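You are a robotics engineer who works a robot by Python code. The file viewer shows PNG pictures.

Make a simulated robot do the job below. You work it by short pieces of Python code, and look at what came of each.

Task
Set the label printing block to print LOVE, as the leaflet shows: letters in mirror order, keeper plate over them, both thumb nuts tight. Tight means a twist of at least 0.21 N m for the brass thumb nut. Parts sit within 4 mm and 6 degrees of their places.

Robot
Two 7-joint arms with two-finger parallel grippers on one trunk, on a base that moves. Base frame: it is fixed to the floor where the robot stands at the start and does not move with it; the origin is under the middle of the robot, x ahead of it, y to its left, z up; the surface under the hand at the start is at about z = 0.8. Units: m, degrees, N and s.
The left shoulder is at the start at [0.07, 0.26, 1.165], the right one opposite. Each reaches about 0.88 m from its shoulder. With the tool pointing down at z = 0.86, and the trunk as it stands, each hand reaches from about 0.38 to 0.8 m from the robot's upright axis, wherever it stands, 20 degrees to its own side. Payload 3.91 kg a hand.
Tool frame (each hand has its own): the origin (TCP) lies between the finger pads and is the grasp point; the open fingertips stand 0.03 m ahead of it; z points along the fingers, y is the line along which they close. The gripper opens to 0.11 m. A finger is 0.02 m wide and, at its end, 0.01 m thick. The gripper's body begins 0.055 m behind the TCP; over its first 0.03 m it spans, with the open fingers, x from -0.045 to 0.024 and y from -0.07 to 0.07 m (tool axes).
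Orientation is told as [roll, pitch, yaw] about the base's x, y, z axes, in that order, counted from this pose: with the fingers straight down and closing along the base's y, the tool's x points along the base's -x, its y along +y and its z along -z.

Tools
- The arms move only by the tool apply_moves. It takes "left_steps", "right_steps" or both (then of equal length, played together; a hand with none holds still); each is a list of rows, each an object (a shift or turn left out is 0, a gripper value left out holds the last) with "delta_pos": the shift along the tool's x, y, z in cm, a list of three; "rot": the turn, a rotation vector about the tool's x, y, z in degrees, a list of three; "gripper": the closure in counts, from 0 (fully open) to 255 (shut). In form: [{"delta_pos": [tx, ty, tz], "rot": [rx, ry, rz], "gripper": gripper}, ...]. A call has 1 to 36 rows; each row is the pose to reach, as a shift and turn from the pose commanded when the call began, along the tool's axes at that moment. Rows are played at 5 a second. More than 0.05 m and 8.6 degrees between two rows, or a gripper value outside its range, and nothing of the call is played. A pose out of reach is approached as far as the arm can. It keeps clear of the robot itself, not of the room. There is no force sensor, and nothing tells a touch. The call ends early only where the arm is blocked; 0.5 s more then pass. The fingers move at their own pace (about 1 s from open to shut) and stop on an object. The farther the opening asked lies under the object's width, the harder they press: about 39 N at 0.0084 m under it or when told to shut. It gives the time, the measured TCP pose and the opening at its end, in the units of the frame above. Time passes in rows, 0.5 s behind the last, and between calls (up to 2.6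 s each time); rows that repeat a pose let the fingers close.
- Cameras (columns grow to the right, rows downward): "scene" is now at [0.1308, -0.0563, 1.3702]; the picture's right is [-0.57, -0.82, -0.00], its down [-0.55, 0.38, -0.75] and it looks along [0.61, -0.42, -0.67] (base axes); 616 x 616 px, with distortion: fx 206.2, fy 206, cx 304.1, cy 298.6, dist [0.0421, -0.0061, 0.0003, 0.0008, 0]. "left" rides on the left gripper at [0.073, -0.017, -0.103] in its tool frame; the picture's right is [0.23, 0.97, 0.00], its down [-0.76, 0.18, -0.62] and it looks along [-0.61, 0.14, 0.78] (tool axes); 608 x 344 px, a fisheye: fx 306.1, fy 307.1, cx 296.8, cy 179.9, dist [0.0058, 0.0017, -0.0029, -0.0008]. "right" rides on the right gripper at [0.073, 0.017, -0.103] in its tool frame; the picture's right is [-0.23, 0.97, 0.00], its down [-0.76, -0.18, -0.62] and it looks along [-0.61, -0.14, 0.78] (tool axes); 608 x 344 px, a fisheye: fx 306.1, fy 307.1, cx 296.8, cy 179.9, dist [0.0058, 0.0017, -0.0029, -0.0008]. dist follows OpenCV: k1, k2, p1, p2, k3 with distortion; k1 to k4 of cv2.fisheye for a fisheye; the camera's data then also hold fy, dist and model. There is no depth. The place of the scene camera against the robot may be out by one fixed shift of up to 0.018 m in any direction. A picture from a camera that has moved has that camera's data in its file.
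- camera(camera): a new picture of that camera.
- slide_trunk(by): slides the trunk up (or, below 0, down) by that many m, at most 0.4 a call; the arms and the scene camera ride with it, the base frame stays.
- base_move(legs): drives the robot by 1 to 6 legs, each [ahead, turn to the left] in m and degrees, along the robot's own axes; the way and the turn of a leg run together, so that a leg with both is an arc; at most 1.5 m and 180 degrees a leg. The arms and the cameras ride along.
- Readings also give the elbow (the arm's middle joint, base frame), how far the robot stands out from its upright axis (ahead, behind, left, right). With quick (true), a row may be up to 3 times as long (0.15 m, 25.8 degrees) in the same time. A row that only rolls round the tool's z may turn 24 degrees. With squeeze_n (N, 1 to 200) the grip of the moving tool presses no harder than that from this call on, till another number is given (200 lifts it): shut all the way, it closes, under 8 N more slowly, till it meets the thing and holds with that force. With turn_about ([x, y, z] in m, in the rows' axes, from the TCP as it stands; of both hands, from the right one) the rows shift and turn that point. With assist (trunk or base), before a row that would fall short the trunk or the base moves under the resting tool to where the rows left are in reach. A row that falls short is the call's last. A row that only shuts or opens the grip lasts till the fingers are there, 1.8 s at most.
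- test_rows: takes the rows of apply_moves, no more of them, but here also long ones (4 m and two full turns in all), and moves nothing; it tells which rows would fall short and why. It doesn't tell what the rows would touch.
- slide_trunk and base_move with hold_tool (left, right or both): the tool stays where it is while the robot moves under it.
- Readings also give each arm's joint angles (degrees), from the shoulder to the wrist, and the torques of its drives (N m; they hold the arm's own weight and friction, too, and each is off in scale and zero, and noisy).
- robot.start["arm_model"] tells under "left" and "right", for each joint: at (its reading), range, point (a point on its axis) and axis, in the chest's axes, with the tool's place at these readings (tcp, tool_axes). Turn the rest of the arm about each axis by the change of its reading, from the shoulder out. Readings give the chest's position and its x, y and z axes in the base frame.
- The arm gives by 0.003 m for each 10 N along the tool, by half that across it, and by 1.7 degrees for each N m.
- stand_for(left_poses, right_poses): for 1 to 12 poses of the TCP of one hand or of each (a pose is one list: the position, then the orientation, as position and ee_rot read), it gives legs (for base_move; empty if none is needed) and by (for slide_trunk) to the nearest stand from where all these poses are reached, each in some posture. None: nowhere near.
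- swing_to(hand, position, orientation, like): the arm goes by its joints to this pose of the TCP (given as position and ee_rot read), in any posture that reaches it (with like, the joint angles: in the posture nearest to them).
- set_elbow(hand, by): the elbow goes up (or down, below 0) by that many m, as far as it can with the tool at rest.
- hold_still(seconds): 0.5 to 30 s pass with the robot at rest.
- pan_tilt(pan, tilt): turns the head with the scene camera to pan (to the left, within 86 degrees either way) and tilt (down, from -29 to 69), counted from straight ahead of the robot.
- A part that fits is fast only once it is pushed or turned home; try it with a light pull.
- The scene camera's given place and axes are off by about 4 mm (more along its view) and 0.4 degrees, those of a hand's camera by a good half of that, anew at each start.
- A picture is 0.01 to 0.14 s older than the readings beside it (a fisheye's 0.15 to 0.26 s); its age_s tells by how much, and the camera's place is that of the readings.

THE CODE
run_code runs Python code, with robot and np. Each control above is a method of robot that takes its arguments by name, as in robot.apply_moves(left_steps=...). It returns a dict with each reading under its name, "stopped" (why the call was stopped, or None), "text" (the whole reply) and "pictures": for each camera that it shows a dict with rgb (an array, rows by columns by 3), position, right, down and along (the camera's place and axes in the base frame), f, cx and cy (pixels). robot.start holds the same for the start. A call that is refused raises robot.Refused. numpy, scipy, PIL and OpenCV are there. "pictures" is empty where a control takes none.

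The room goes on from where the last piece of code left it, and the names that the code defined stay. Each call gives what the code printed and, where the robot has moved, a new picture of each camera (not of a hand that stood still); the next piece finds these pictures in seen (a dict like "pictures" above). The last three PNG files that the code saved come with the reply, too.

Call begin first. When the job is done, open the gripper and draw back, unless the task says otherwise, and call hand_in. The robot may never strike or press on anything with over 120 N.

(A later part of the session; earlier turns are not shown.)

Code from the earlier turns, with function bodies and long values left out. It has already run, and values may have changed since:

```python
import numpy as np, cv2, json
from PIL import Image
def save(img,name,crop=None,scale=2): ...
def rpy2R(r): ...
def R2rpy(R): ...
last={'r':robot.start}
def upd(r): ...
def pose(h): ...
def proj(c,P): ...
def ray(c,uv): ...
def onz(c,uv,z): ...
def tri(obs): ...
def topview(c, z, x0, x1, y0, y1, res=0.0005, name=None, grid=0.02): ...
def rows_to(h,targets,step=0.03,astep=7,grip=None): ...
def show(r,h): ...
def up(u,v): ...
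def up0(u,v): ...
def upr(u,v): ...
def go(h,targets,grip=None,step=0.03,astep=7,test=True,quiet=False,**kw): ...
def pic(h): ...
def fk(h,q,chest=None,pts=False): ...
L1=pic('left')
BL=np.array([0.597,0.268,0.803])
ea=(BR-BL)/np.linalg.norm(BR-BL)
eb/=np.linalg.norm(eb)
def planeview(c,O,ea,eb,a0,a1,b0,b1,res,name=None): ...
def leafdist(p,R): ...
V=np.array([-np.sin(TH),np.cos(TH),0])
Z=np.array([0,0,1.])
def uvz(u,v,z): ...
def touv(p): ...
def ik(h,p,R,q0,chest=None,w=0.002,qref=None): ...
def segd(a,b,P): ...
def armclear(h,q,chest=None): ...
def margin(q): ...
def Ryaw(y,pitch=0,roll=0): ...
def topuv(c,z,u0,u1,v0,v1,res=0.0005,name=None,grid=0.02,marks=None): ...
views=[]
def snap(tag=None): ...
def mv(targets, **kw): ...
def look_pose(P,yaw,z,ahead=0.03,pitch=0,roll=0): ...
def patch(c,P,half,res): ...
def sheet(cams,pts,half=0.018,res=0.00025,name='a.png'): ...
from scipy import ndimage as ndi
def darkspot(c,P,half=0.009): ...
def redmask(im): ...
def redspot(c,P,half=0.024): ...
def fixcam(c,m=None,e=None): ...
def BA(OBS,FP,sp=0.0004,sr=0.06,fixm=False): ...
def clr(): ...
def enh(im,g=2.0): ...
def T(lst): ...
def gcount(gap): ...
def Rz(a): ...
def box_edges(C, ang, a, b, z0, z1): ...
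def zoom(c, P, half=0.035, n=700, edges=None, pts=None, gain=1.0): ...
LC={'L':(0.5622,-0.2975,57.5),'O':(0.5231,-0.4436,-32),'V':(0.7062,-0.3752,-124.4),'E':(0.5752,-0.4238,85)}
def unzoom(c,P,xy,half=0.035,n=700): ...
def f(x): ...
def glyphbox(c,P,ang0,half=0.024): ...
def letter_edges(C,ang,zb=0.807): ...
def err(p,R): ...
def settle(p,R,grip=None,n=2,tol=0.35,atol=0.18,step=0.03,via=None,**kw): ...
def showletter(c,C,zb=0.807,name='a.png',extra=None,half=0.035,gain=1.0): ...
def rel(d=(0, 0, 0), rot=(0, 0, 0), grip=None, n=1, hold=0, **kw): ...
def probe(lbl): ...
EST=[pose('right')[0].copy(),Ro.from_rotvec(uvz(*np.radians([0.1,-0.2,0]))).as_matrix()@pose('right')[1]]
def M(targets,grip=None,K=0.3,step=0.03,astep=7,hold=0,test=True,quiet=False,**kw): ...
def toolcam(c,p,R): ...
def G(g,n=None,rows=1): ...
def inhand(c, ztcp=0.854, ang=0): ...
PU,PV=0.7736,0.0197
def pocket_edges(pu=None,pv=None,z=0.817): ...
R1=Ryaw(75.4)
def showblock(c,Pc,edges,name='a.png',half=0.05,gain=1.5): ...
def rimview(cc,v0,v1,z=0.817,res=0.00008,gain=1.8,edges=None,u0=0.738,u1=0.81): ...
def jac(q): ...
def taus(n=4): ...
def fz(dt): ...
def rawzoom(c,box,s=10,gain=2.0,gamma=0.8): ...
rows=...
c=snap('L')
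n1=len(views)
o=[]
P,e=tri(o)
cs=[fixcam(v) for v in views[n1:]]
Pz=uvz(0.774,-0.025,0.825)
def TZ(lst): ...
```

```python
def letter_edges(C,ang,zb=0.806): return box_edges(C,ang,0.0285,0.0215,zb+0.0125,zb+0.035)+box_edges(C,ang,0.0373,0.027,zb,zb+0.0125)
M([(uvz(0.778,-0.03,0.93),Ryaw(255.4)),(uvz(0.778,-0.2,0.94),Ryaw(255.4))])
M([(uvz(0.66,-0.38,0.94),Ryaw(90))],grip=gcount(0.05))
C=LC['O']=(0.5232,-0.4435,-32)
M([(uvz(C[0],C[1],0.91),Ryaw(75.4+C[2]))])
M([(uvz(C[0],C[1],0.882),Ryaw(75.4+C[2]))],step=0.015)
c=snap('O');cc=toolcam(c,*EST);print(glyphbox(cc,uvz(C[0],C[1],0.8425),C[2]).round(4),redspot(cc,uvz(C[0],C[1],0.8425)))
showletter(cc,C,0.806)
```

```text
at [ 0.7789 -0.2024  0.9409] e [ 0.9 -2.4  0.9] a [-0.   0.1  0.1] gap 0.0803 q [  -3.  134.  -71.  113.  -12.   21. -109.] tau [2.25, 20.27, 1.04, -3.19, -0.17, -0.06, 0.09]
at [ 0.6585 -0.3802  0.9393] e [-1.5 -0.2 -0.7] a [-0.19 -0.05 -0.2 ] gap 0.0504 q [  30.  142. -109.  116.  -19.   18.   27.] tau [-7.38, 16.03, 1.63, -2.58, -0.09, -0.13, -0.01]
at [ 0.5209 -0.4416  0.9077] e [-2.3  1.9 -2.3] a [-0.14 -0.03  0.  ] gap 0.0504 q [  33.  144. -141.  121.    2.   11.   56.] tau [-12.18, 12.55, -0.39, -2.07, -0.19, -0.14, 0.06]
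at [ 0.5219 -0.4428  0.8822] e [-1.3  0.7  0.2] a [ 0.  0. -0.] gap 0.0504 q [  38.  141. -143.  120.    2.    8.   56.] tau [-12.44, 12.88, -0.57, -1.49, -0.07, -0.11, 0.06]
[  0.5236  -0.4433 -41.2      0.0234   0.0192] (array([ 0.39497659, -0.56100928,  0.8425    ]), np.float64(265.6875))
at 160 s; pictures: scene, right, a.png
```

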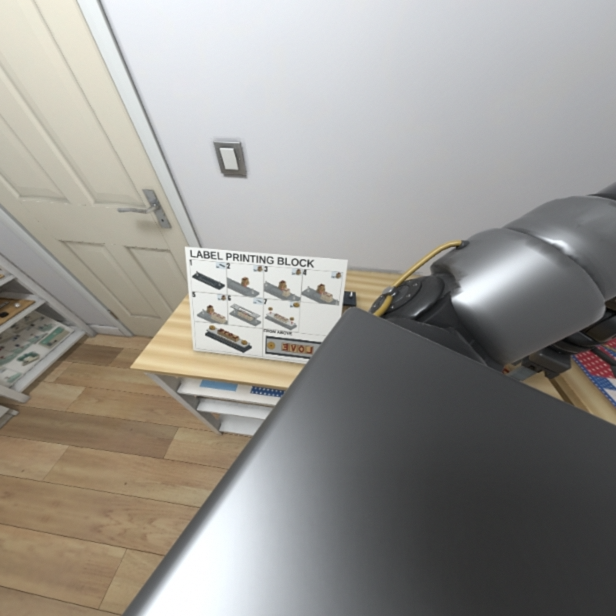

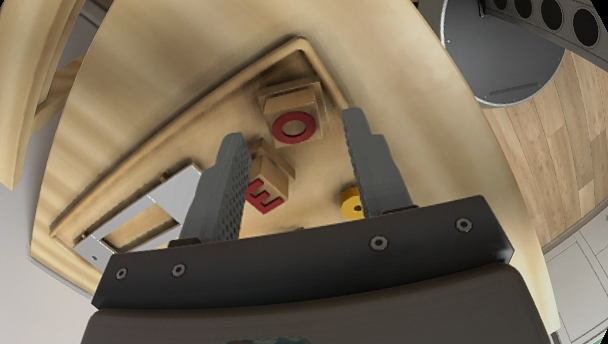

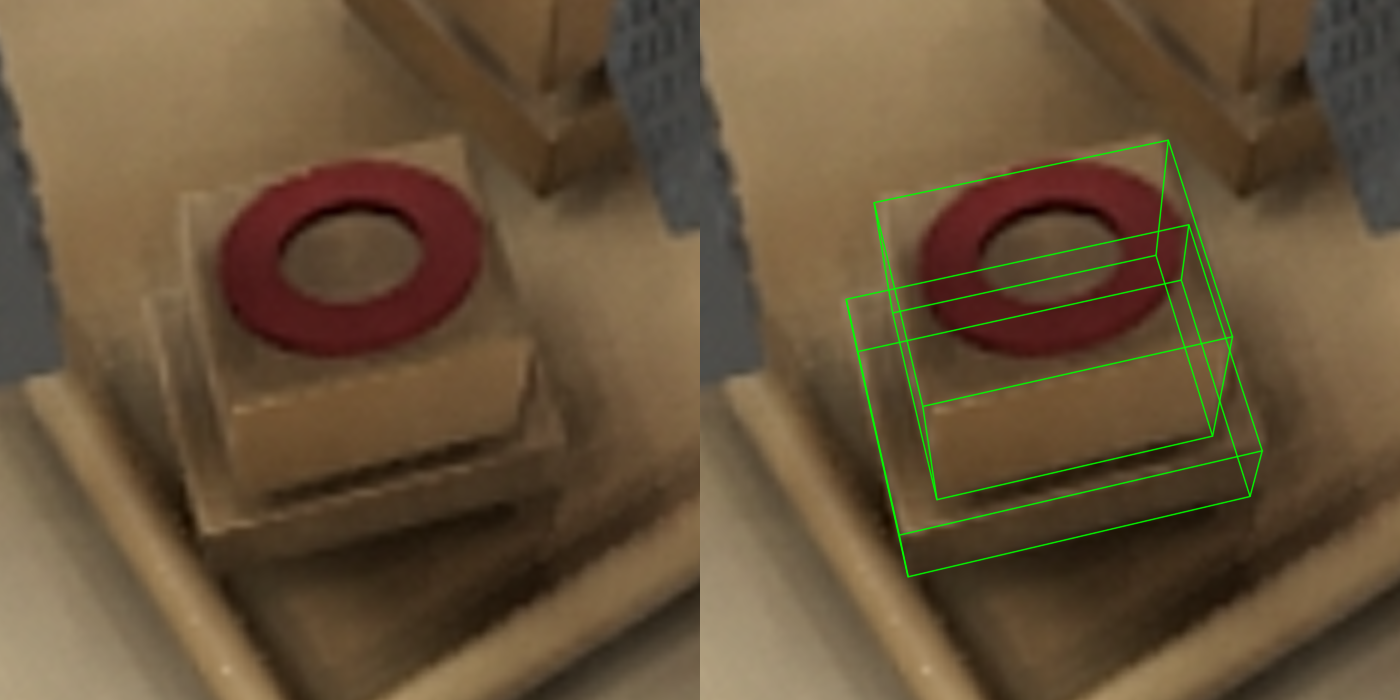

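```python
def grab(C,yaw,sq=18):
    R=Ryaw(yaw)
    M([(uvz(C[0],C[1],0.868),R)],step=0.008,quiet=True)
    M([(uvz(C[0],C[1],0.854),R)],step=0.006)
    G(255,sq,3)
    M([(uvz(C[0],C[1],0.875),R)],step=0.007,quiet=True)
    M([(uvz(C[0],C[1],0.91),R)])
    return snap('held')
C=LC['O']=(0.5234,-0.4435,-31.5)
c=grab(C,75.4+C[2])
cc,g=inhand(c);print('in hand',(g*[1e3,1e3,1,1e3,1e3]).round(2))
showletter(cc,(0,g[1],0),0.806,'b.png')
if abs(last['r']['right_finger_gap']-0.0285)<0.002:
    M([(uvz(0.62,-0.37,0.93),Ryaw(60)),(uvz(0.72,-0.22,0.94),R1),(uvz(PU,-0.14,0.94),R1)]);clr()
    M([(uvz(PU,0.008,0.93),R1)]);clr()
    M([(uvz(PU,0.009,0.905),R1)],step=0.015)
    c=snap('O');cc=toolcam(c,*EST)
    print('L seen at',glyphbox(cc,uvz(PU,-0.0207,0.851),0,0.016).round(4))
    showblock(cc,uvz(PU,-0.01,0.835),pocket_edges(PU,0.0203)+letter_edges((PU,-0.0207),0,0.814))
```

```text
at [ 0.5236 -0.4425  0.8534] e [ 0.2  1.  -0.6] a [-0.19 -0.12  0.  ] gap 0.0504 q [  42.  138. -146.  118.    2.    5.   56.] tau [-12.18, 11.39, -0.79, -1.65, -0.08, -0.13, 0.01]
gap 0.0281 None [ 0.5246 -0.4433  0.8548] [-12.37, 12.38, -0.71, -1.48, -0.08, -0.01, 0.0]
at [ 0.5234 -0.4447  0.9109] e [ 0.  -1.2  0.9] a [ 0.28  0.07 -0.1 ] gap 0.0281 q [  33.  144. -141.  120.    2.   12.   56.] tau [-11.3, 12.56, -0.85, -2.44, -0.06, -0.09, 0.04]
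in hand [ 1.46 -1.05  1.4  20.93 19.01]
at [ 0.7728 -0.1404  0.9389] e [-0.8 -0.4 -1.1] a [ 0.2  0.1 -0.2] gap 0.0281 q [ -7. 134. -60. 117. -14.  19.  79.] tau [5.34, 19.23, 1.07, -2.56, 0.01, -0.09, 0.01]
   leaflet clearance of axes: upper 0.284 fore 0.203 wrist 0.181 hand 0.169 cam 0.223 elbow [ 0.64  -0.176  1.405] j5 [ 0.75  -0.138  1.202]
at [0.7731 0.0055 0.9301] e [-0.5 -2.5  0.1] a [ 0.2  0.1 -0.4] gap 0.0281 q [-24. 134. -28. 115. -24.  17.  97.] tau [10.92, 14.75, 2.05, -2.61, 0.02, -0.1, 0.01]
   leaflet clearance of axes: upper 0.262 fore 0.160 wrist 0.130 hand 0.118 cam 0.113 elbow [ 0.669 -0.101  1.388] j5 [0.75  0.003 1.194]
at [0.7756 0.0082 0.9054] e [ 2.  -0.8  0.4] a [ 0.3  0.1 -0.2] gap 0.0281 q [-28. 132. -26. 114. -23.  15.  97.] tau [11.42, 15.6, 2.29, -2.2, -0.09, -0.06, 0.05]
L seen at [ 0.7724 -0.0198 -1.2     0.0241  0.018 ]
at 174 s; pictures: scene, right, b.png, a.png
```

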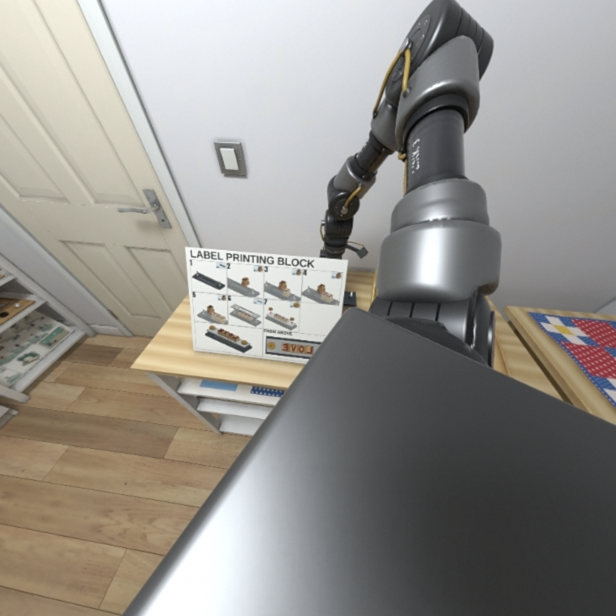

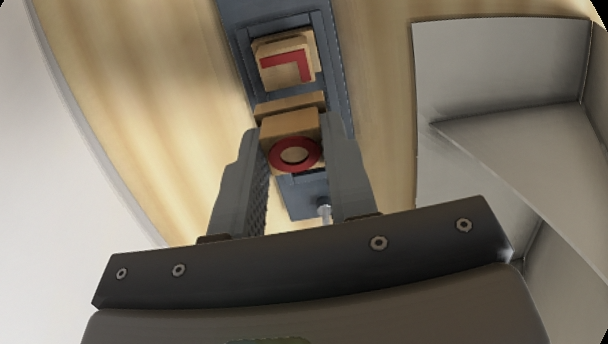

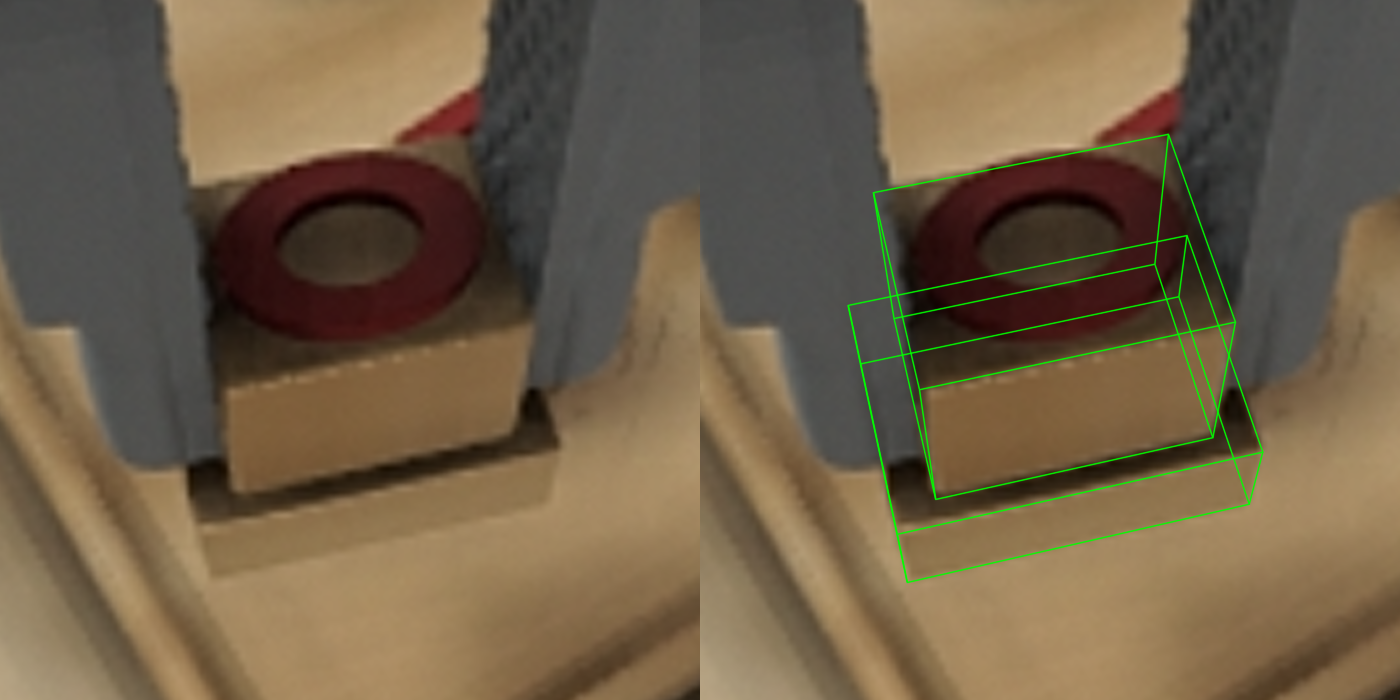

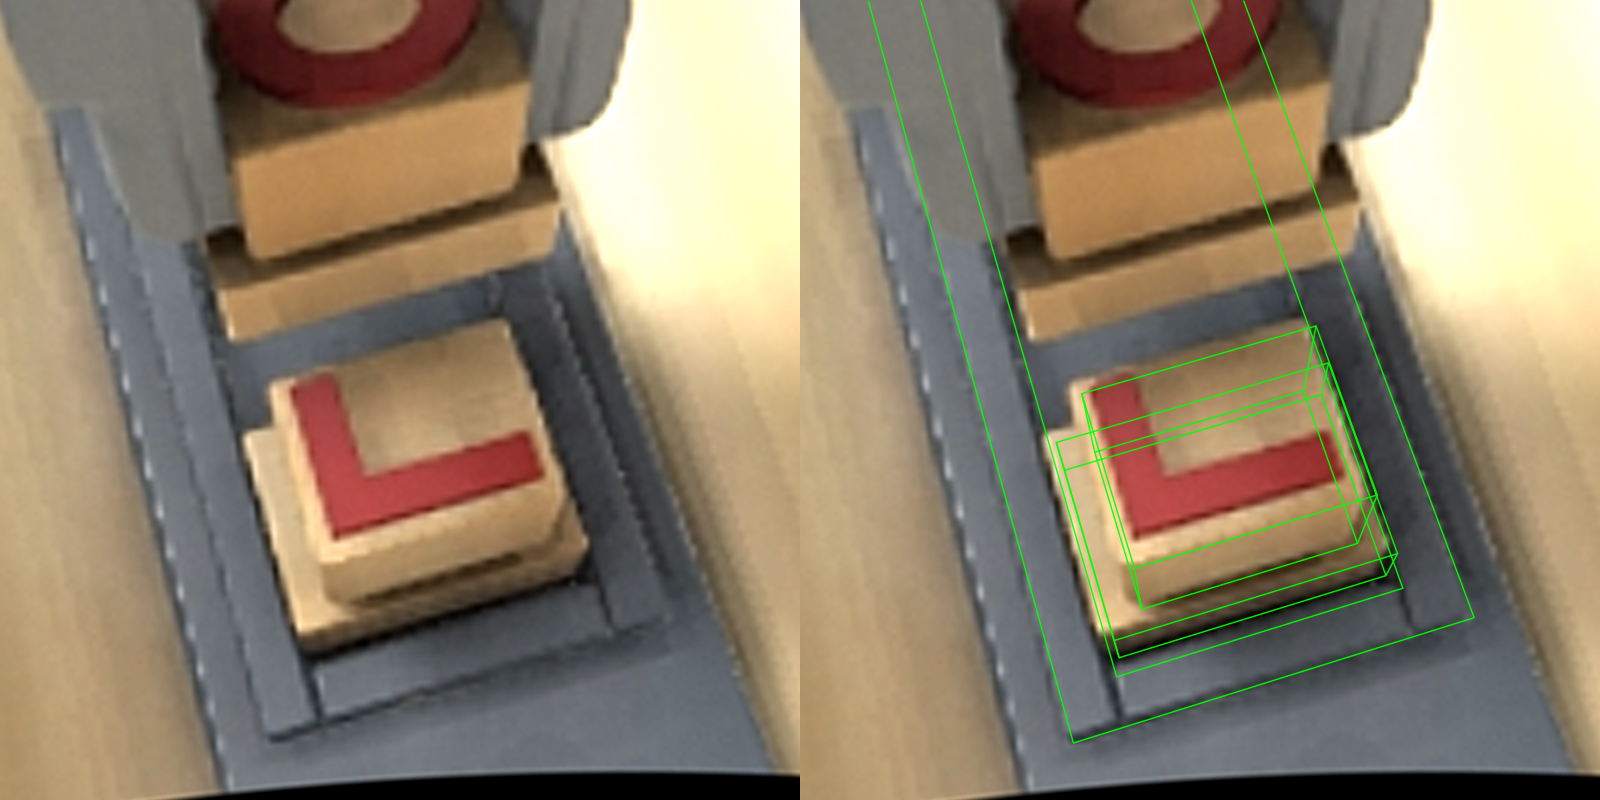

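```python
def glyphat(cc,u,v,z,ang=0,half=0.0135,hv=0.012):
    # bounding box of the red pixels in a small window
    im,Q=patch(cc,uvz(u,v,z),0.02,0.0001);m=redmask(im);q=touv(Q)
    lab,n=ndi.label(m);w=(np.abs(q[...,0]-u)<half)&(np.abs(q[...,1]-v)<0.009)
    k=1+np.argmax(ndi.sum(m&w,lab,range(1,n+1)));pts=q[lab==k][:,:2]
    s1=np.percentile(pts[:,0],[0.3,99.7]);s2=np.percentile(pts[:,1],[0.3,99.7])
    return np.array([s1.mean(),s2.mean(),np.ptp(s1),np.ptp(s2)])
def relcheck(vprev,tag='p'):
    c=snap(tag);cc=toolcam(c,*EST);p=touv(EST[0])
    a=glyphat(cc,p[0],vprev,0.851);b=glyphat(cc,p[0],p[1],p[2]-0.0115)
    print('tcp',(p*1e3).round(1),'prev',(a*1e3).round(1),'held',(b*1e3).round(1),'diff',((b-a)[:2]*1e3).round(1))
    return cc,a,b
M([(uvz(0.7726,0.0094,0.880),R1)],step=0.008,K=0.15)
cc,a,b=relcheck(-0.02)
M([(uvz(a[0]+0.0001,touv(EST[0])[1]+0.0283-(b[1]-a[1]),0.8795),R1)],K=0)
M([(EST[0]-Z*0.0105,R1)],K=0,step=0.004)
cc,a,b=relcheck(-0.02)
showblock(cc,uvz(PU,-0.005,0.835),pocket_edges(a[0],a[1]+0.041))
```

```text
at [0.7731 0.0093 0.88  ] e [ 0.5 -0.1  0. ] a [ 0.1  0.  -0. ] gap 0.0281 q [-32. 130. -24. 113. -23.  12.  97.] tau [11.76, 14.59, 2.33, -2.0, -0.08, -0.01, 0.06]
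tcp [772.7   9.4 880. ] prev [772.9 -20.6  24.   18.4] held [773.5   8.5  22.8  19.6] diff [ 0.6 29.1]
at [0.773  0.0093 0.8801] e [0.  0.7 0.6] a [ 0.1  0.  -0. ] gap 0.0281 q [-32. 130. -24. 113. -23.  12.  97.] tau [11.29, 15.04, 2.19, -2.13, -0.08, -0.02, 0.01]
at [0.7734 0.0114 0.8695] e [0.4 2.8 0.5] a [ 0.1  0.  -0. ] gap 0.0281 q [-34. 129. -22. 113. -23.  11.  97.] tau [11.66, 14.55, 2.54, -2.19, -0.09, -0.08, 0.05]
tcp [773.    8.6 869. ] prev [773.2 -22.1  24.3  18.5] held [773.6   7.8  23.1  19.3] diff [ 0.4 29.8]
at 177 s; pictures: scene, right, a.png
```

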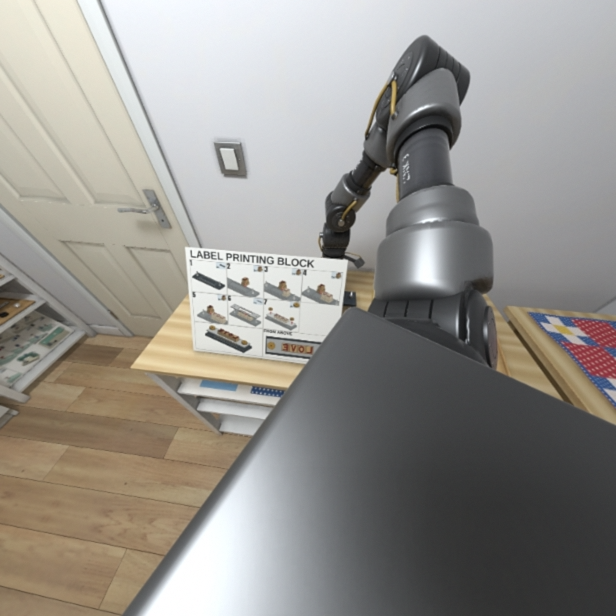

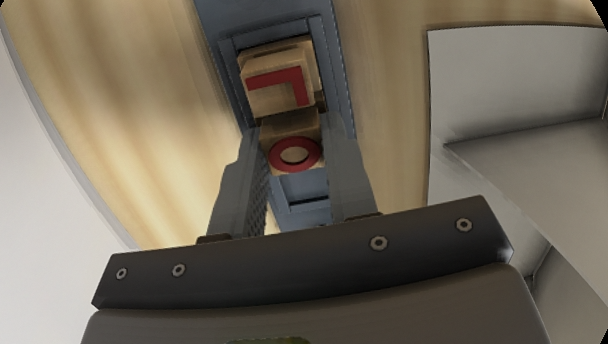

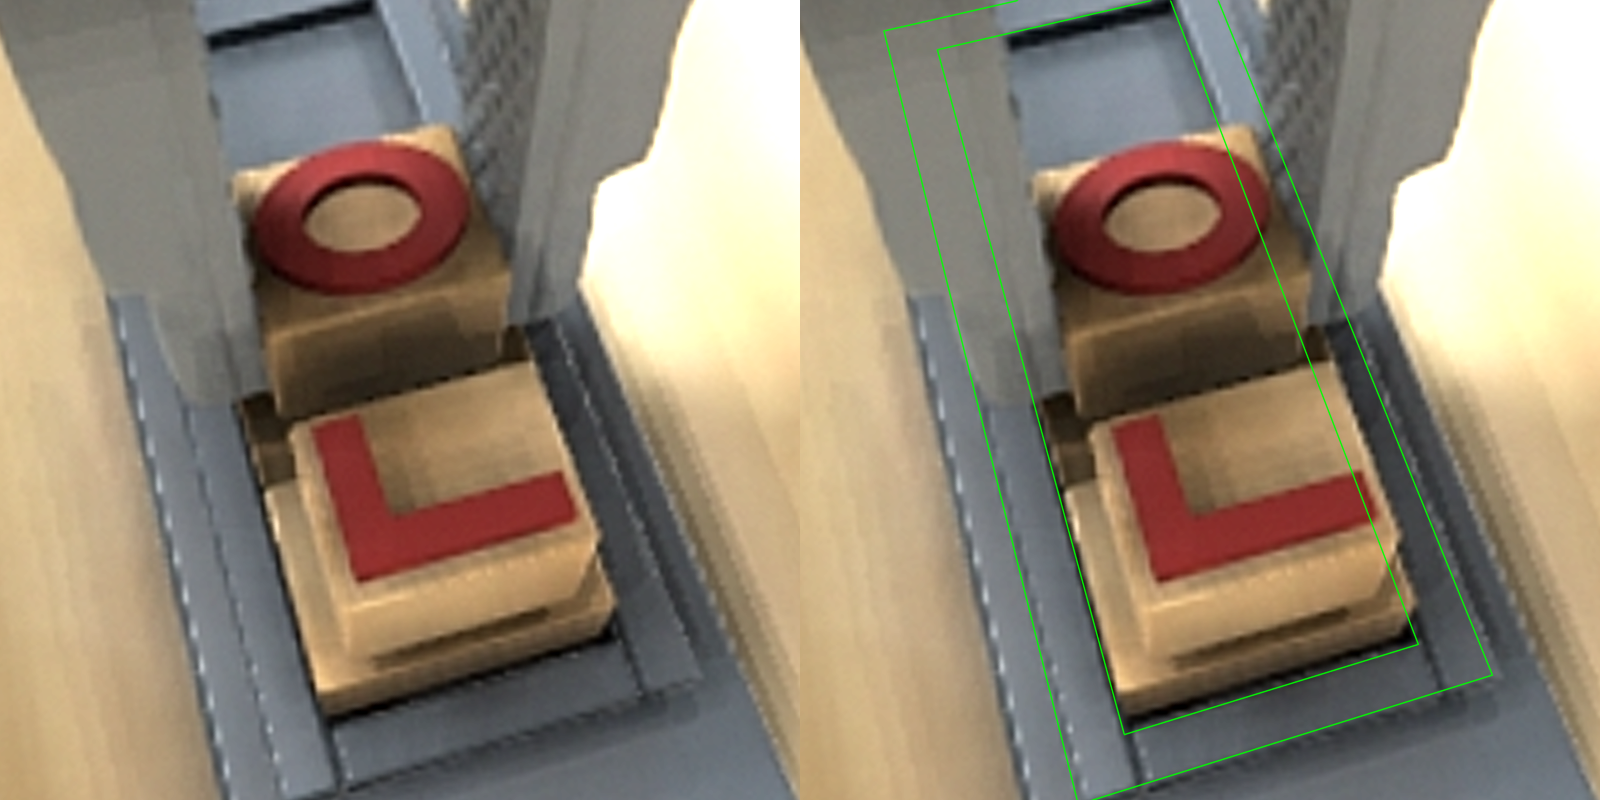

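```python
def sh(du=0,dv=0,dz=0,K=0,**kw): return M([(EST[0]+uvz(du,dv,dz)*1e-3,EST[1])],K=K,**kw)
sh(0,-1.6,-1.5)
cc,a,b=relcheck(-0.021)
t0=taus(3)
for i in range(3):
    sh(0,0,-2.2);t=taus(2);print('   Fz',fz(t-t0).round(1))
    cc,a,b=relcheck(-0.021)
showblock(cc,uvz(PU,-0.005,0.835),[])
```

```text
at [0.7726 0.0078 0.868 ] e [-0.4  0.8  0.5] a [ 0.1  0.  -0. ] gap 0.0281 q [-34. 129. -23. 113. -23.  11.  97.] tau [11.49, 13.93, 2.02, -1.62, -0.12, -0.01, 0.01]
tcp [773.    7.  867.5] prev [773.8 -21.9  24.2  18.3] held [773.6   6.2  23.1  19.3] diff [-0.1 28. ]
at [0.7726 0.0078 0.8679] e [-0.4  0.8  2.6] a [ 0.1  0.  -0. ] gap 0.0281 q [-34. 129. -23. 113. -23.  11.  97.] tau [9.85, 12.74, 2.49, -1.51, 0.03, -0.05, 0.02]
   Fz 3.6
tcp [773.    7.  865.3] prev [773.4 -22.7  23.8  18.2] held [773.7   6.3  22.9  19.3] diff [ 0.4 29. ]
at [0.7727 0.0089 0.868 ] e [-0.3  1.9  4.9] a [0.2 0.1 0.1] gap 0.0281 q [-34. 128. -23. 112. -23.  11.  96.] tau [8.41, 11.71, 1.77, -1.23, -0.16, 0.05, 0.02]
   Fz 9.4
tcp [773.    7.  863.1] prev [772.8 -23.3  23.5  18. ] held [773.8   6.3  23.2  19.4] diff [ 1.  29.6]
at [0.7739 0.0092 0.866 ] e [0.9 2.2 5.1] a [-0.   0.1  0.2] gap 0.0286 q [-34. 128. -22. 112. -23.  11.  96.] tau [8.16, 11.54, 2.18, -0.78, 0.31, 0.05, 0.04]
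   Fz 9.4
tcp [773.    7.  860.9] prev [772.6 -24.   23.3  17.9] held [774.6   7.3  22.4  19.4] diff [ 2.  31.3]
at 185 s; pictures: scene, right, a.png
```

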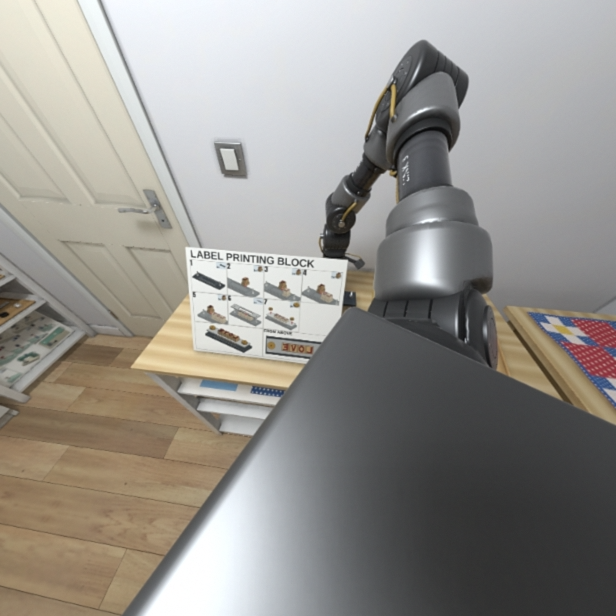

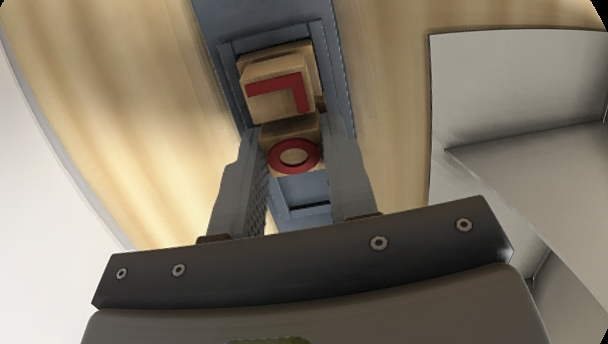

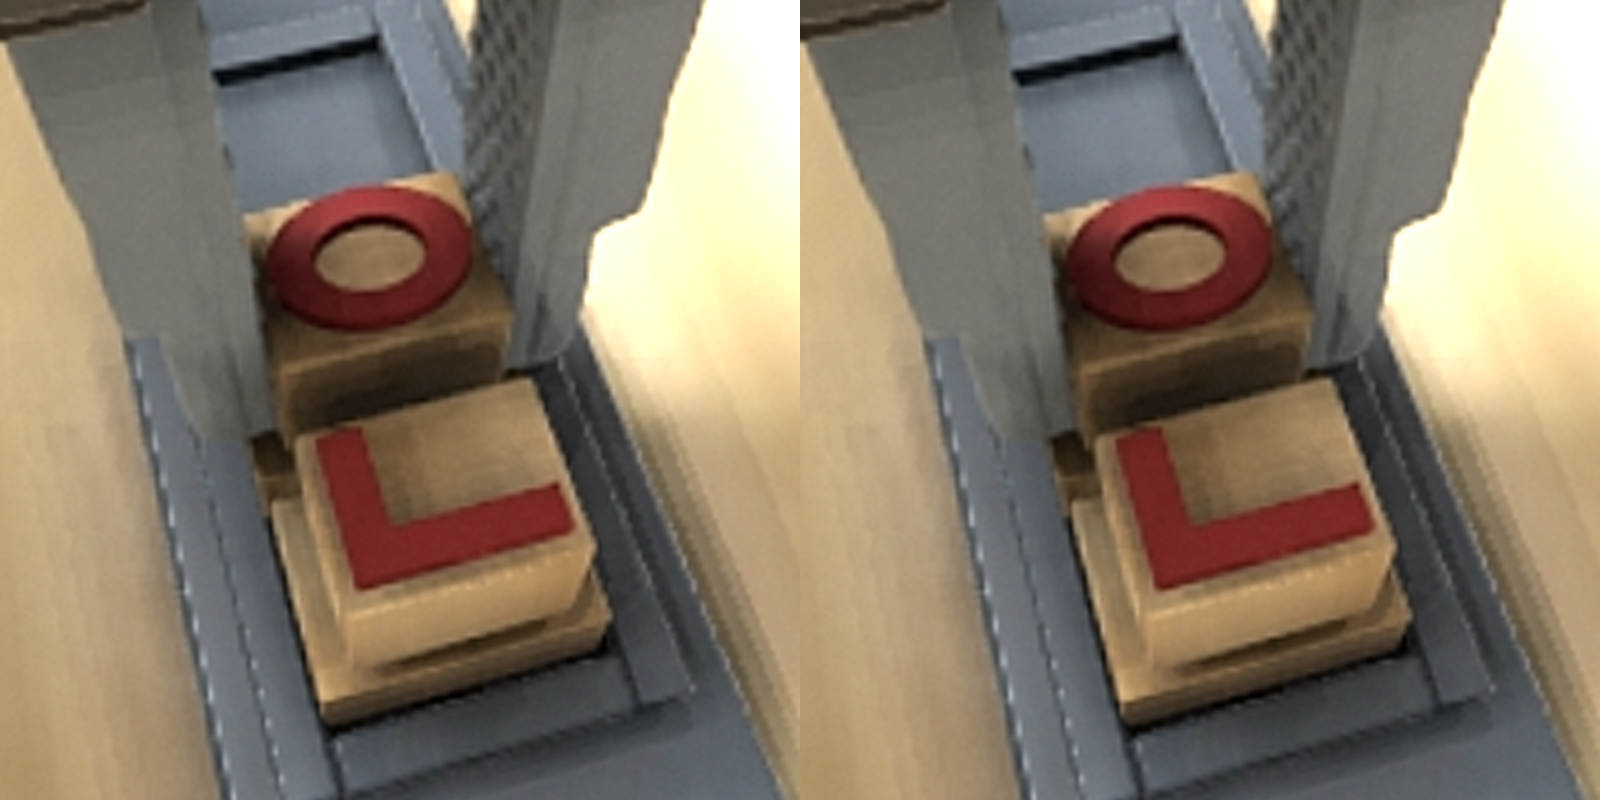

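```python
sh(0,0,5.5)
sh(1.3,0,0)
cc,a,b=relcheck(-0.021)
A=zoom(cc,uvz(PU,-0.005,0.835),0.04,800,gain=1.7)
t0=taus(3)
for i in range(3):
    sh(0,0,-2.2);t=taus(2);f=fz(t-t0);print('   Fz',f.round(1))
    cc,a,b=relcheck(-0.021)
    if f>4: break
Image.fromarray(np.hstack([A,zoom(cc,uvz(PU,-0.005,0.835),0.04,800,gain=1.7)])).save('a.png')
```

```text
at [0.7737 0.0077 0.8676] e [0.8 0.7 1.2] a [-0.   0.1  0.1] gap 0.0283 q [-34. 128. -23. 113. -23.  11.  96.] tau [10.75, 15.01, 2.36, -2.1, -0.06, -0.04, 0.06]
at [0.775  0.0074 0.8673] e [0.7 0.4 0.9] a [0.1 0.1 0.1] gap 0.0283 q [-34. 128. -23. 112. -23.  11.  96.] tau [11.06, 15.17, 2.4, -1.94, -0.15, -0.09, 0.1]
tcp [774.3   7.  866.4] prev [773.9 -21.6  24.2  18.6] held [775.8   7.3  22.6  19.4] diff [ 1.9 28.9]
at [0.7748 0.0073 0.8637] e [ 0.5  0.3 -0.5] a [-0.   0.1  0.1] gap 0.0283 q [-34. 128. -22. 112. -23.  10.  96.] tau [11.3, 14.13, 2.42, -2.36, 0.02, -0.11, -0.02]
   Fz -0.5
tcp [774.3   7.  864.2] prev [773.7 -21.7  24.4  18.5] held [775.3   7.3  23.5  19.3] diff [ 1.7 29. ]
at [0.7747 0.0076 0.8619] e [ 0.4  0.6 -0.1] a [-0.   0.1  0.1] gap 0.0283 q [-35. 128. -22. 112. -23.  10.  96.] tau [11.05, 14.08, 2.43, -2.07, 0.02, 0.19, 0.0]
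   Fz 0.4
tcp [774.3   7.  862. ] prev [774.2 -21.5  24.4  18.6] held [775.6   7.7  23.   18.7] diff [ 1.4 29.2]
at [0.7728 0.0072 0.8615] e [-1.4  0.2  1.7] a [ 0.2 -0.  -0. ] gap 0.0283 q [-35. 128. -22. 112. -23.  10.  96.] tau [10.76, 13.83, 2.05, -0.83, -0.02, 0.42, 0.05]
   Fz 2.6
tcp [774.3   7.  859.8] prev [774.3 -22.4  23.9  18.3] held [775.4   7.7  23.1  18.7] diff [ 1.1 30.1]
at 195 s; pictures: scene, right, a.png
```

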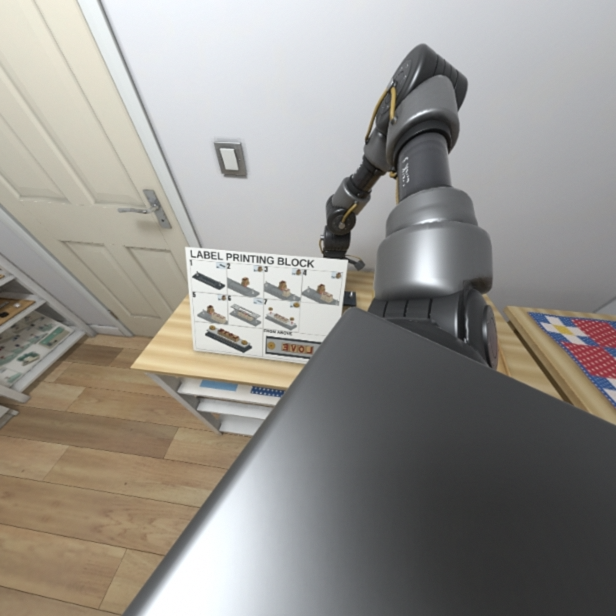

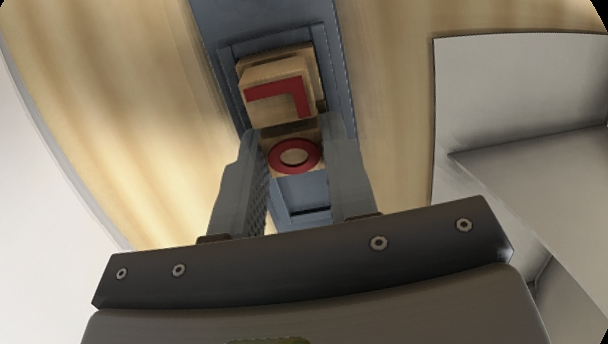

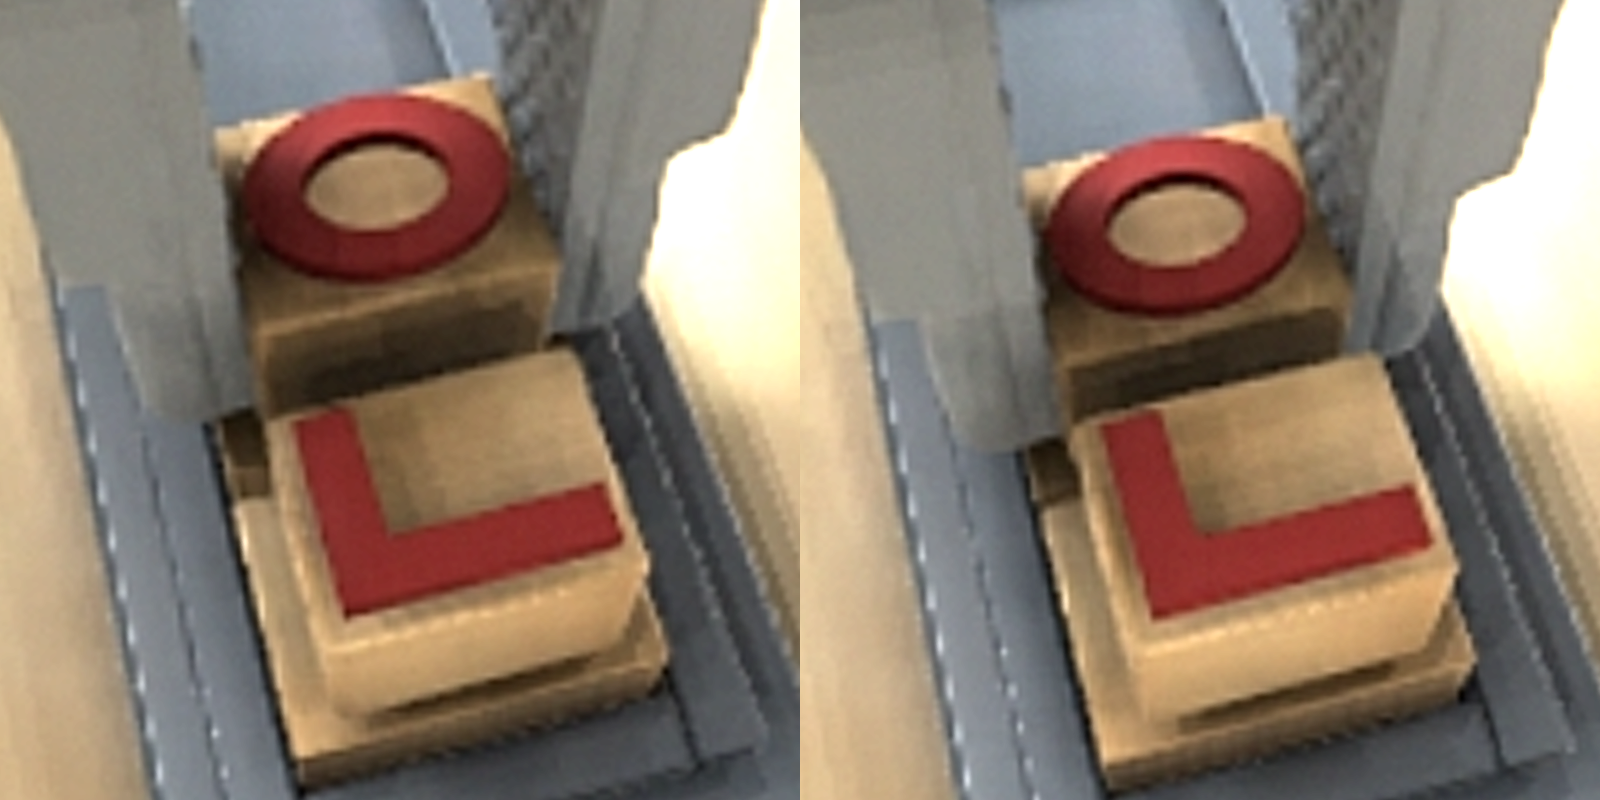

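```python
def release_and_look(vs,name='a.png'):
    G(gcount(0.042),None,3)
    p=touv(EST[0]);R=EST[1]
    M([(uvz(p[0],p[1],0.90),R)],step=0.012)
    c=snap('placed');cc=toolcam(c,*EST)
    for v in vs:
        try: print(v,(glyphat(cc,0.774,v,0.851)*1e3).round(1))
        except Exception as e: print(v,e)
    return cc
sh(0,0,1.2,quiet=True)
cc=release_and_look([-0.021,0.007])
Image.fromarray(rimview(cc,-0.05,0.09,z=0.851,res=0.0001,gain=1.4)).save('a.png')
Image.fromarray(zoom(cc,uvz(PU,0.0,0.835),0.05,800,gain=1.5)).save('b.png')
```

```text
gap 0.0422 None [0.7731 0.0073 0.8614] [11.19, 14.4, 2.47, -1.94, -0.07, -0.02, 0.04]
at [0.7744 0.0094 0.9   ] e [0.2 2.4 0. ] a [0.1 0.1 0. ] gap 0.0422 q [-28. 132. -26. 114. -24.  14.  97.] tau [10.52, 15.56, 2.5, -2.72, -0.15, 0.06, 0.05]
-0.021 [774.5 -22.4  24.2  18.3]
0.007 [774.3   6.   24.   18.2]
at 199 s; pictures: scene, right, a.png, b.png
```

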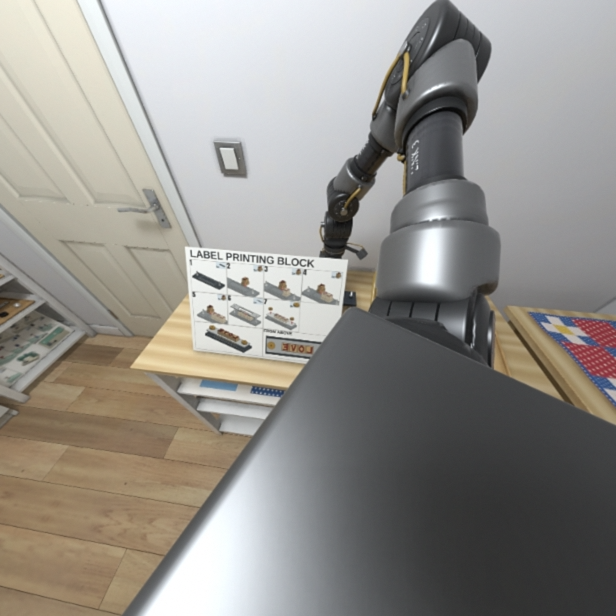

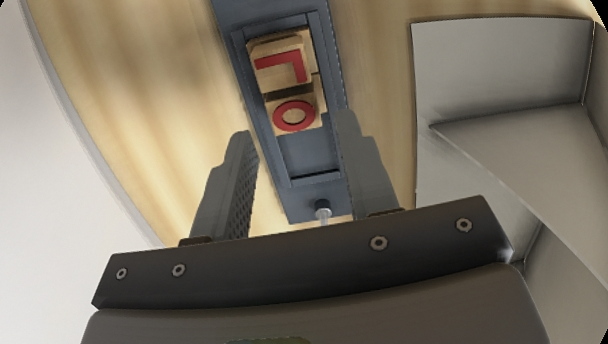

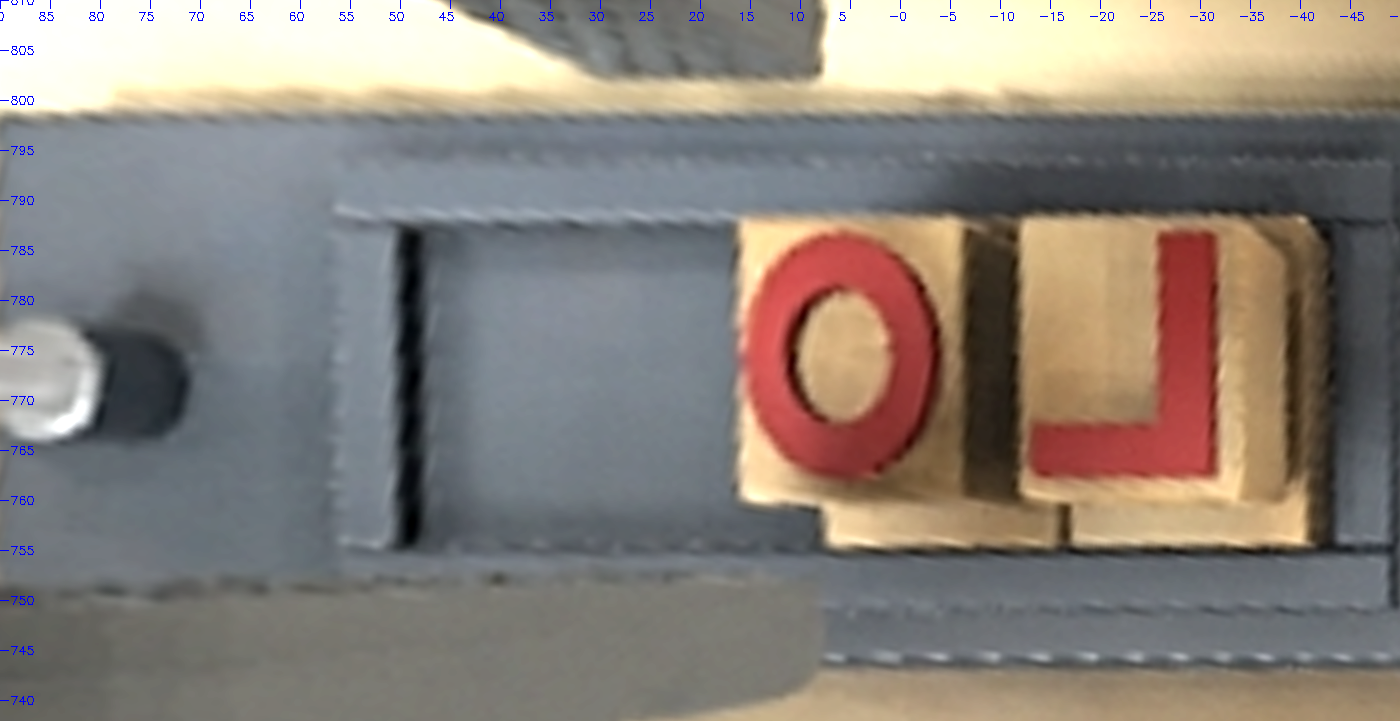

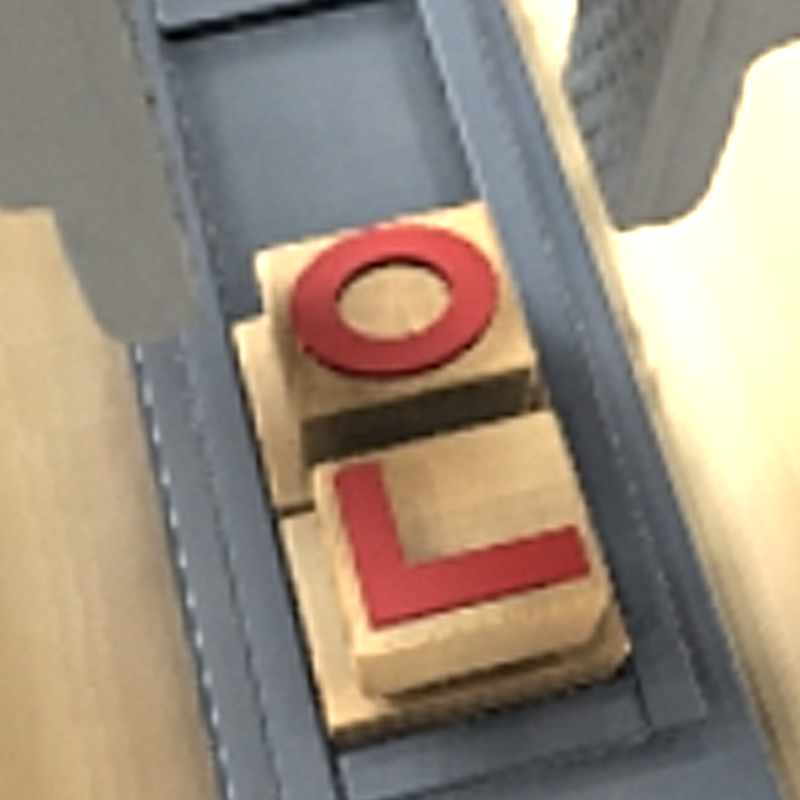

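```python
M([(uvz(0.775,0.0,0.93),R1),(uvz(0.775,-0.2,0.94),R1)])
C=LC['V']
M([(uvz(C[0],C[1],0.93),Ryaw(20))],grip=gcount(0.05))
M([(uvz(C[0],C[1],0.91),Ryaw(75.4+C[2]))])
M([(uvz(C[0],C[1],0.882),Ryaw(75.4+C[2]))],step=0.015)
c=snap('V');cc=toolcam(c,*EST);print(glyphbox(cc,uvz(C[0],C[1],0.8425),C[2]).round(4))
showletter(cc,C,0.806)
```

```text
at [ 0.7752 -0.1997  0.9433] e [0.2 0.3 3.3] a [0.2 0.1 0.1] gap 0.0422 q [  1. 133. -71. 114. -16.  21.  70.] tau [1.98, 20.27, 1.78, -3.1, -0.15, -0.08, 0.08]
at [ 0.7039 -0.3741  0.9309] e [-2.9 -0.1  0.9] a [-0.13 -0.33 -0.2 ] gap 0.0502 q [  22.  135. -106.  110.  -12.   22.  102.] tau [-5.58, 18.86, 0.79, -3.36, -0.16, -0.03, 0.01]
at [ 0.7093 -0.3723  0.9093] e [ 2.5  1.7 -0.7] a [-0.28  0.3  -0.1 ] gap 0.0502 q [  33.  134. -105.  108.  -23.   20.  166.] tau [-5.9, 16.51, 2.09, -3.48, 0.02, -0.04, -0.01]
at [ 0.7076 -0.3744  0.8827] e [ 0.8 -0.4  0.7] a [-0.02 -0.22  0.  ] gap 0.0502 q [  36.  131. -109.  107.  -22.   16.  165.] tau [-6.98, 16.66, 2.5, -2.55, -0.03, -0.07, 0.08]
[   0.7069   -0.3733 -122.5       0.0237    0.0162]
at 207 s; pictures: scene, right, a.png
```

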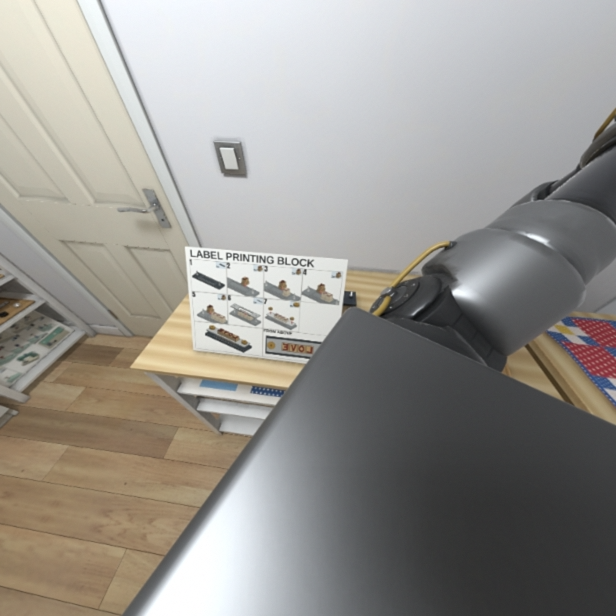

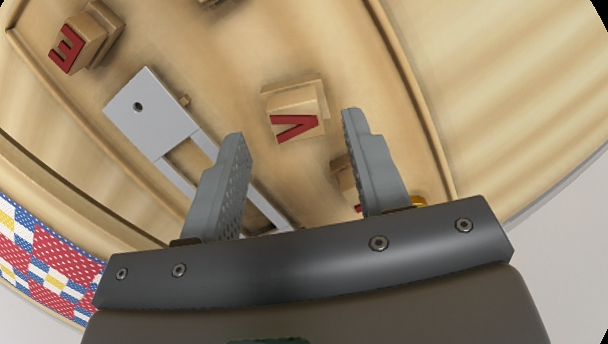

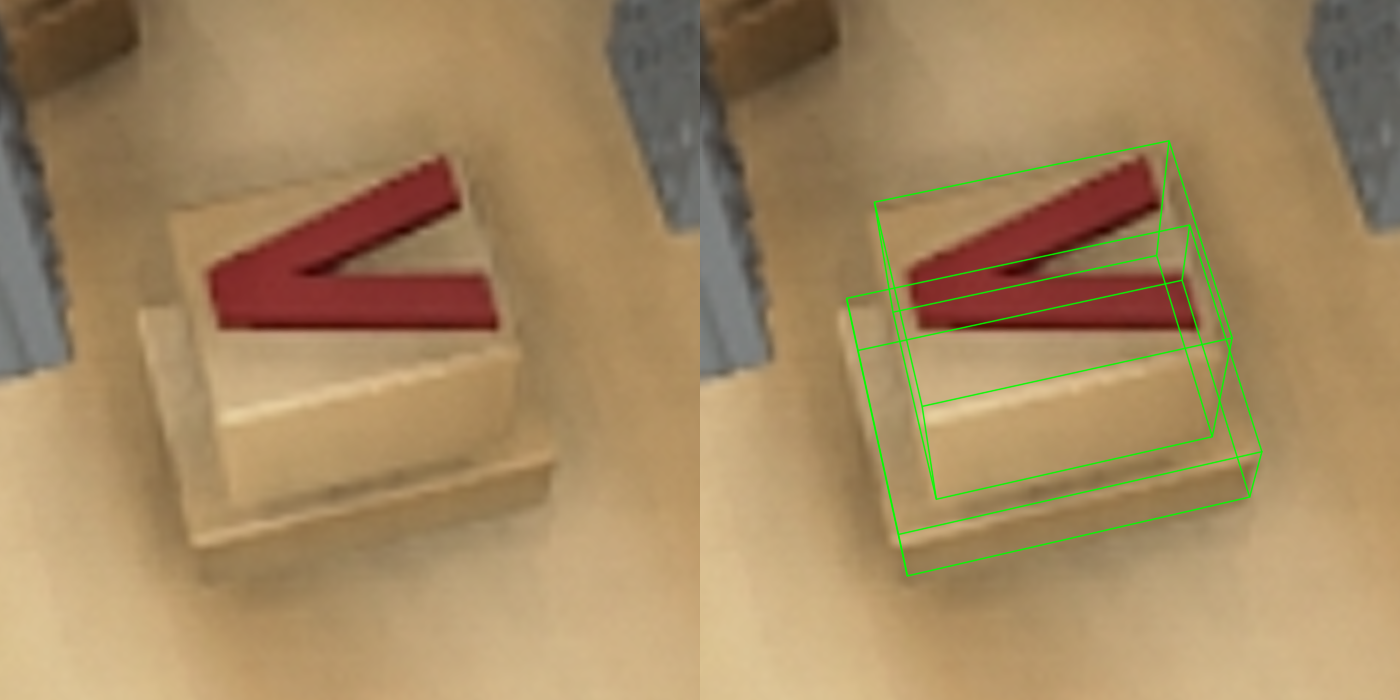

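```python
C=LC['V']=(0.7066,-0.3732,-122.4)
c=grab(C,75.4+C[2])
cc,g=inhand(c);print('in hand',(g*[1e3,1e3,1,1e3,1e3]).round(2))
showletter(cc,(0,g[1],0),0.806,'b.png')
if abs(last['r']['right_finger_gap']-0.0285)<0.002:
    M([(uvz(0.72,-0.33,0.94),Ryaw(60)),(uvz(PU,-0.16,0.94),R1)]);clr()
    M([(uvz(PU,0.035,0.93),R1)]);clr()
    M([(uvz(PU,0.036,0.905),R1)],step=0.015)
    cc,a,b=relcheck(0.007)
    M([(uvz(a[0]+0.0002,touv(EST[0])[1]+0.0288-(b[1]-a[1]),0.881),R1)],K=0,step=0.008)
    cc,a,b=relcheck(0.007)
    Image.fromarray(zoom(cc,uvz(PU,0.02,0.835),0.045,900,gain=1.6)).save('a.png')
```

```text
at [ 0.7064 -0.3739  0.855 ] e [-0.2 -0.7  1. ] a [-0.02 -0.22  0.1 ] gap 0.0502 q [  38.  128. -112.  106.  -20.   14.  165.] tau [-6.33, 16.14, 1.89, -2.62, 0.04, -0.09, 0.08]
gap 0.0282 None [ 0.7065 -0.3738  0.855 ] [-6.33, 16.72, 1.86, -2.42, -0.1, -0.05, 0.04]
at [ 0.7075 -0.3724  0.9085] e [ 0.9  0.8 -1.5] a [-0.11 -0.17  0.1 ] gap 0.0282 q [  32.  134. -106.  109.  -22.   19.  166.] tau [-6.16, 17.35, 1.96, -3.24, 0.05, 0.06, 0.0]
in hand [ 0.15 -0.71  1.4  24.17 16.83]
at [ 0.7716 -0.1604  0.9402] e [-2.  -0.4  0.2] a [-0.   0.2  0.2] gap 0.0282 q [ -2. 133. -63. 116. -19.  19.  75.] tau [4.15, 19.73, 2.07, -3.28, -0.15, 0.07, 0.06]
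   leaflet clearance of axes: upper 0.288 fore 0.214 wrist 0.194 hand 0.182 cam 0.240 elbow [ 0.635 -0.201  1.403] j5 [ 0.75  -0.153  1.205]
at [0.7745 0.0346 0.9292] e [ 0.9 -0.4 -0.8] a [-0.   0.2  0.1] gap 0.0282 q [-27. 134. -21. 113. -27.  18.  99.] tau [11.99, 14.39, 2.6, -2.71, 0.0, -0.08, -0.01]
   leaflet clearance of axes: upper 0.254 fore 0.159 wrist 0.131 hand 0.120 cam 0.106 elbow [ 0.676 -0.088  1.379] j5 [0.751 0.031 1.192]
at [0.7737 0.036  0.9048] e [ 0.1 -0.  -0.2] a [0.1 0.2 0.2] gap 0.0282 q [-31. 132. -20. 113. -26.  15.  99.] tau [12.45, 14.62, 2.51, -2.4, -0.11, 0.0, 0.06]
tcp [773.6  36.  904.9] prev [773.4   8.1  24.   18.8] held [774.6  35.3  22.7  17.6] diff [ 1.1 27.2]
at [0.7731 0.0387 0.8814] e [-0.5  1.1  0.4] a [-0.   0.2  0.2] gap 0.0282 q [-35. 130. -17. 111. -26.  13.  99.] tau [12.81, 13.78, 2.39, -2.29, -0.03, -0.02, 0.04]
tcp [773.6  37.6 881. ] prev [773.2   7.3  23.9  18.5] held [775.1  37.   21.8  17.5] diff [ 2.  29.7]
at 224 s; pictures: scene, right, b.png, a.png
```

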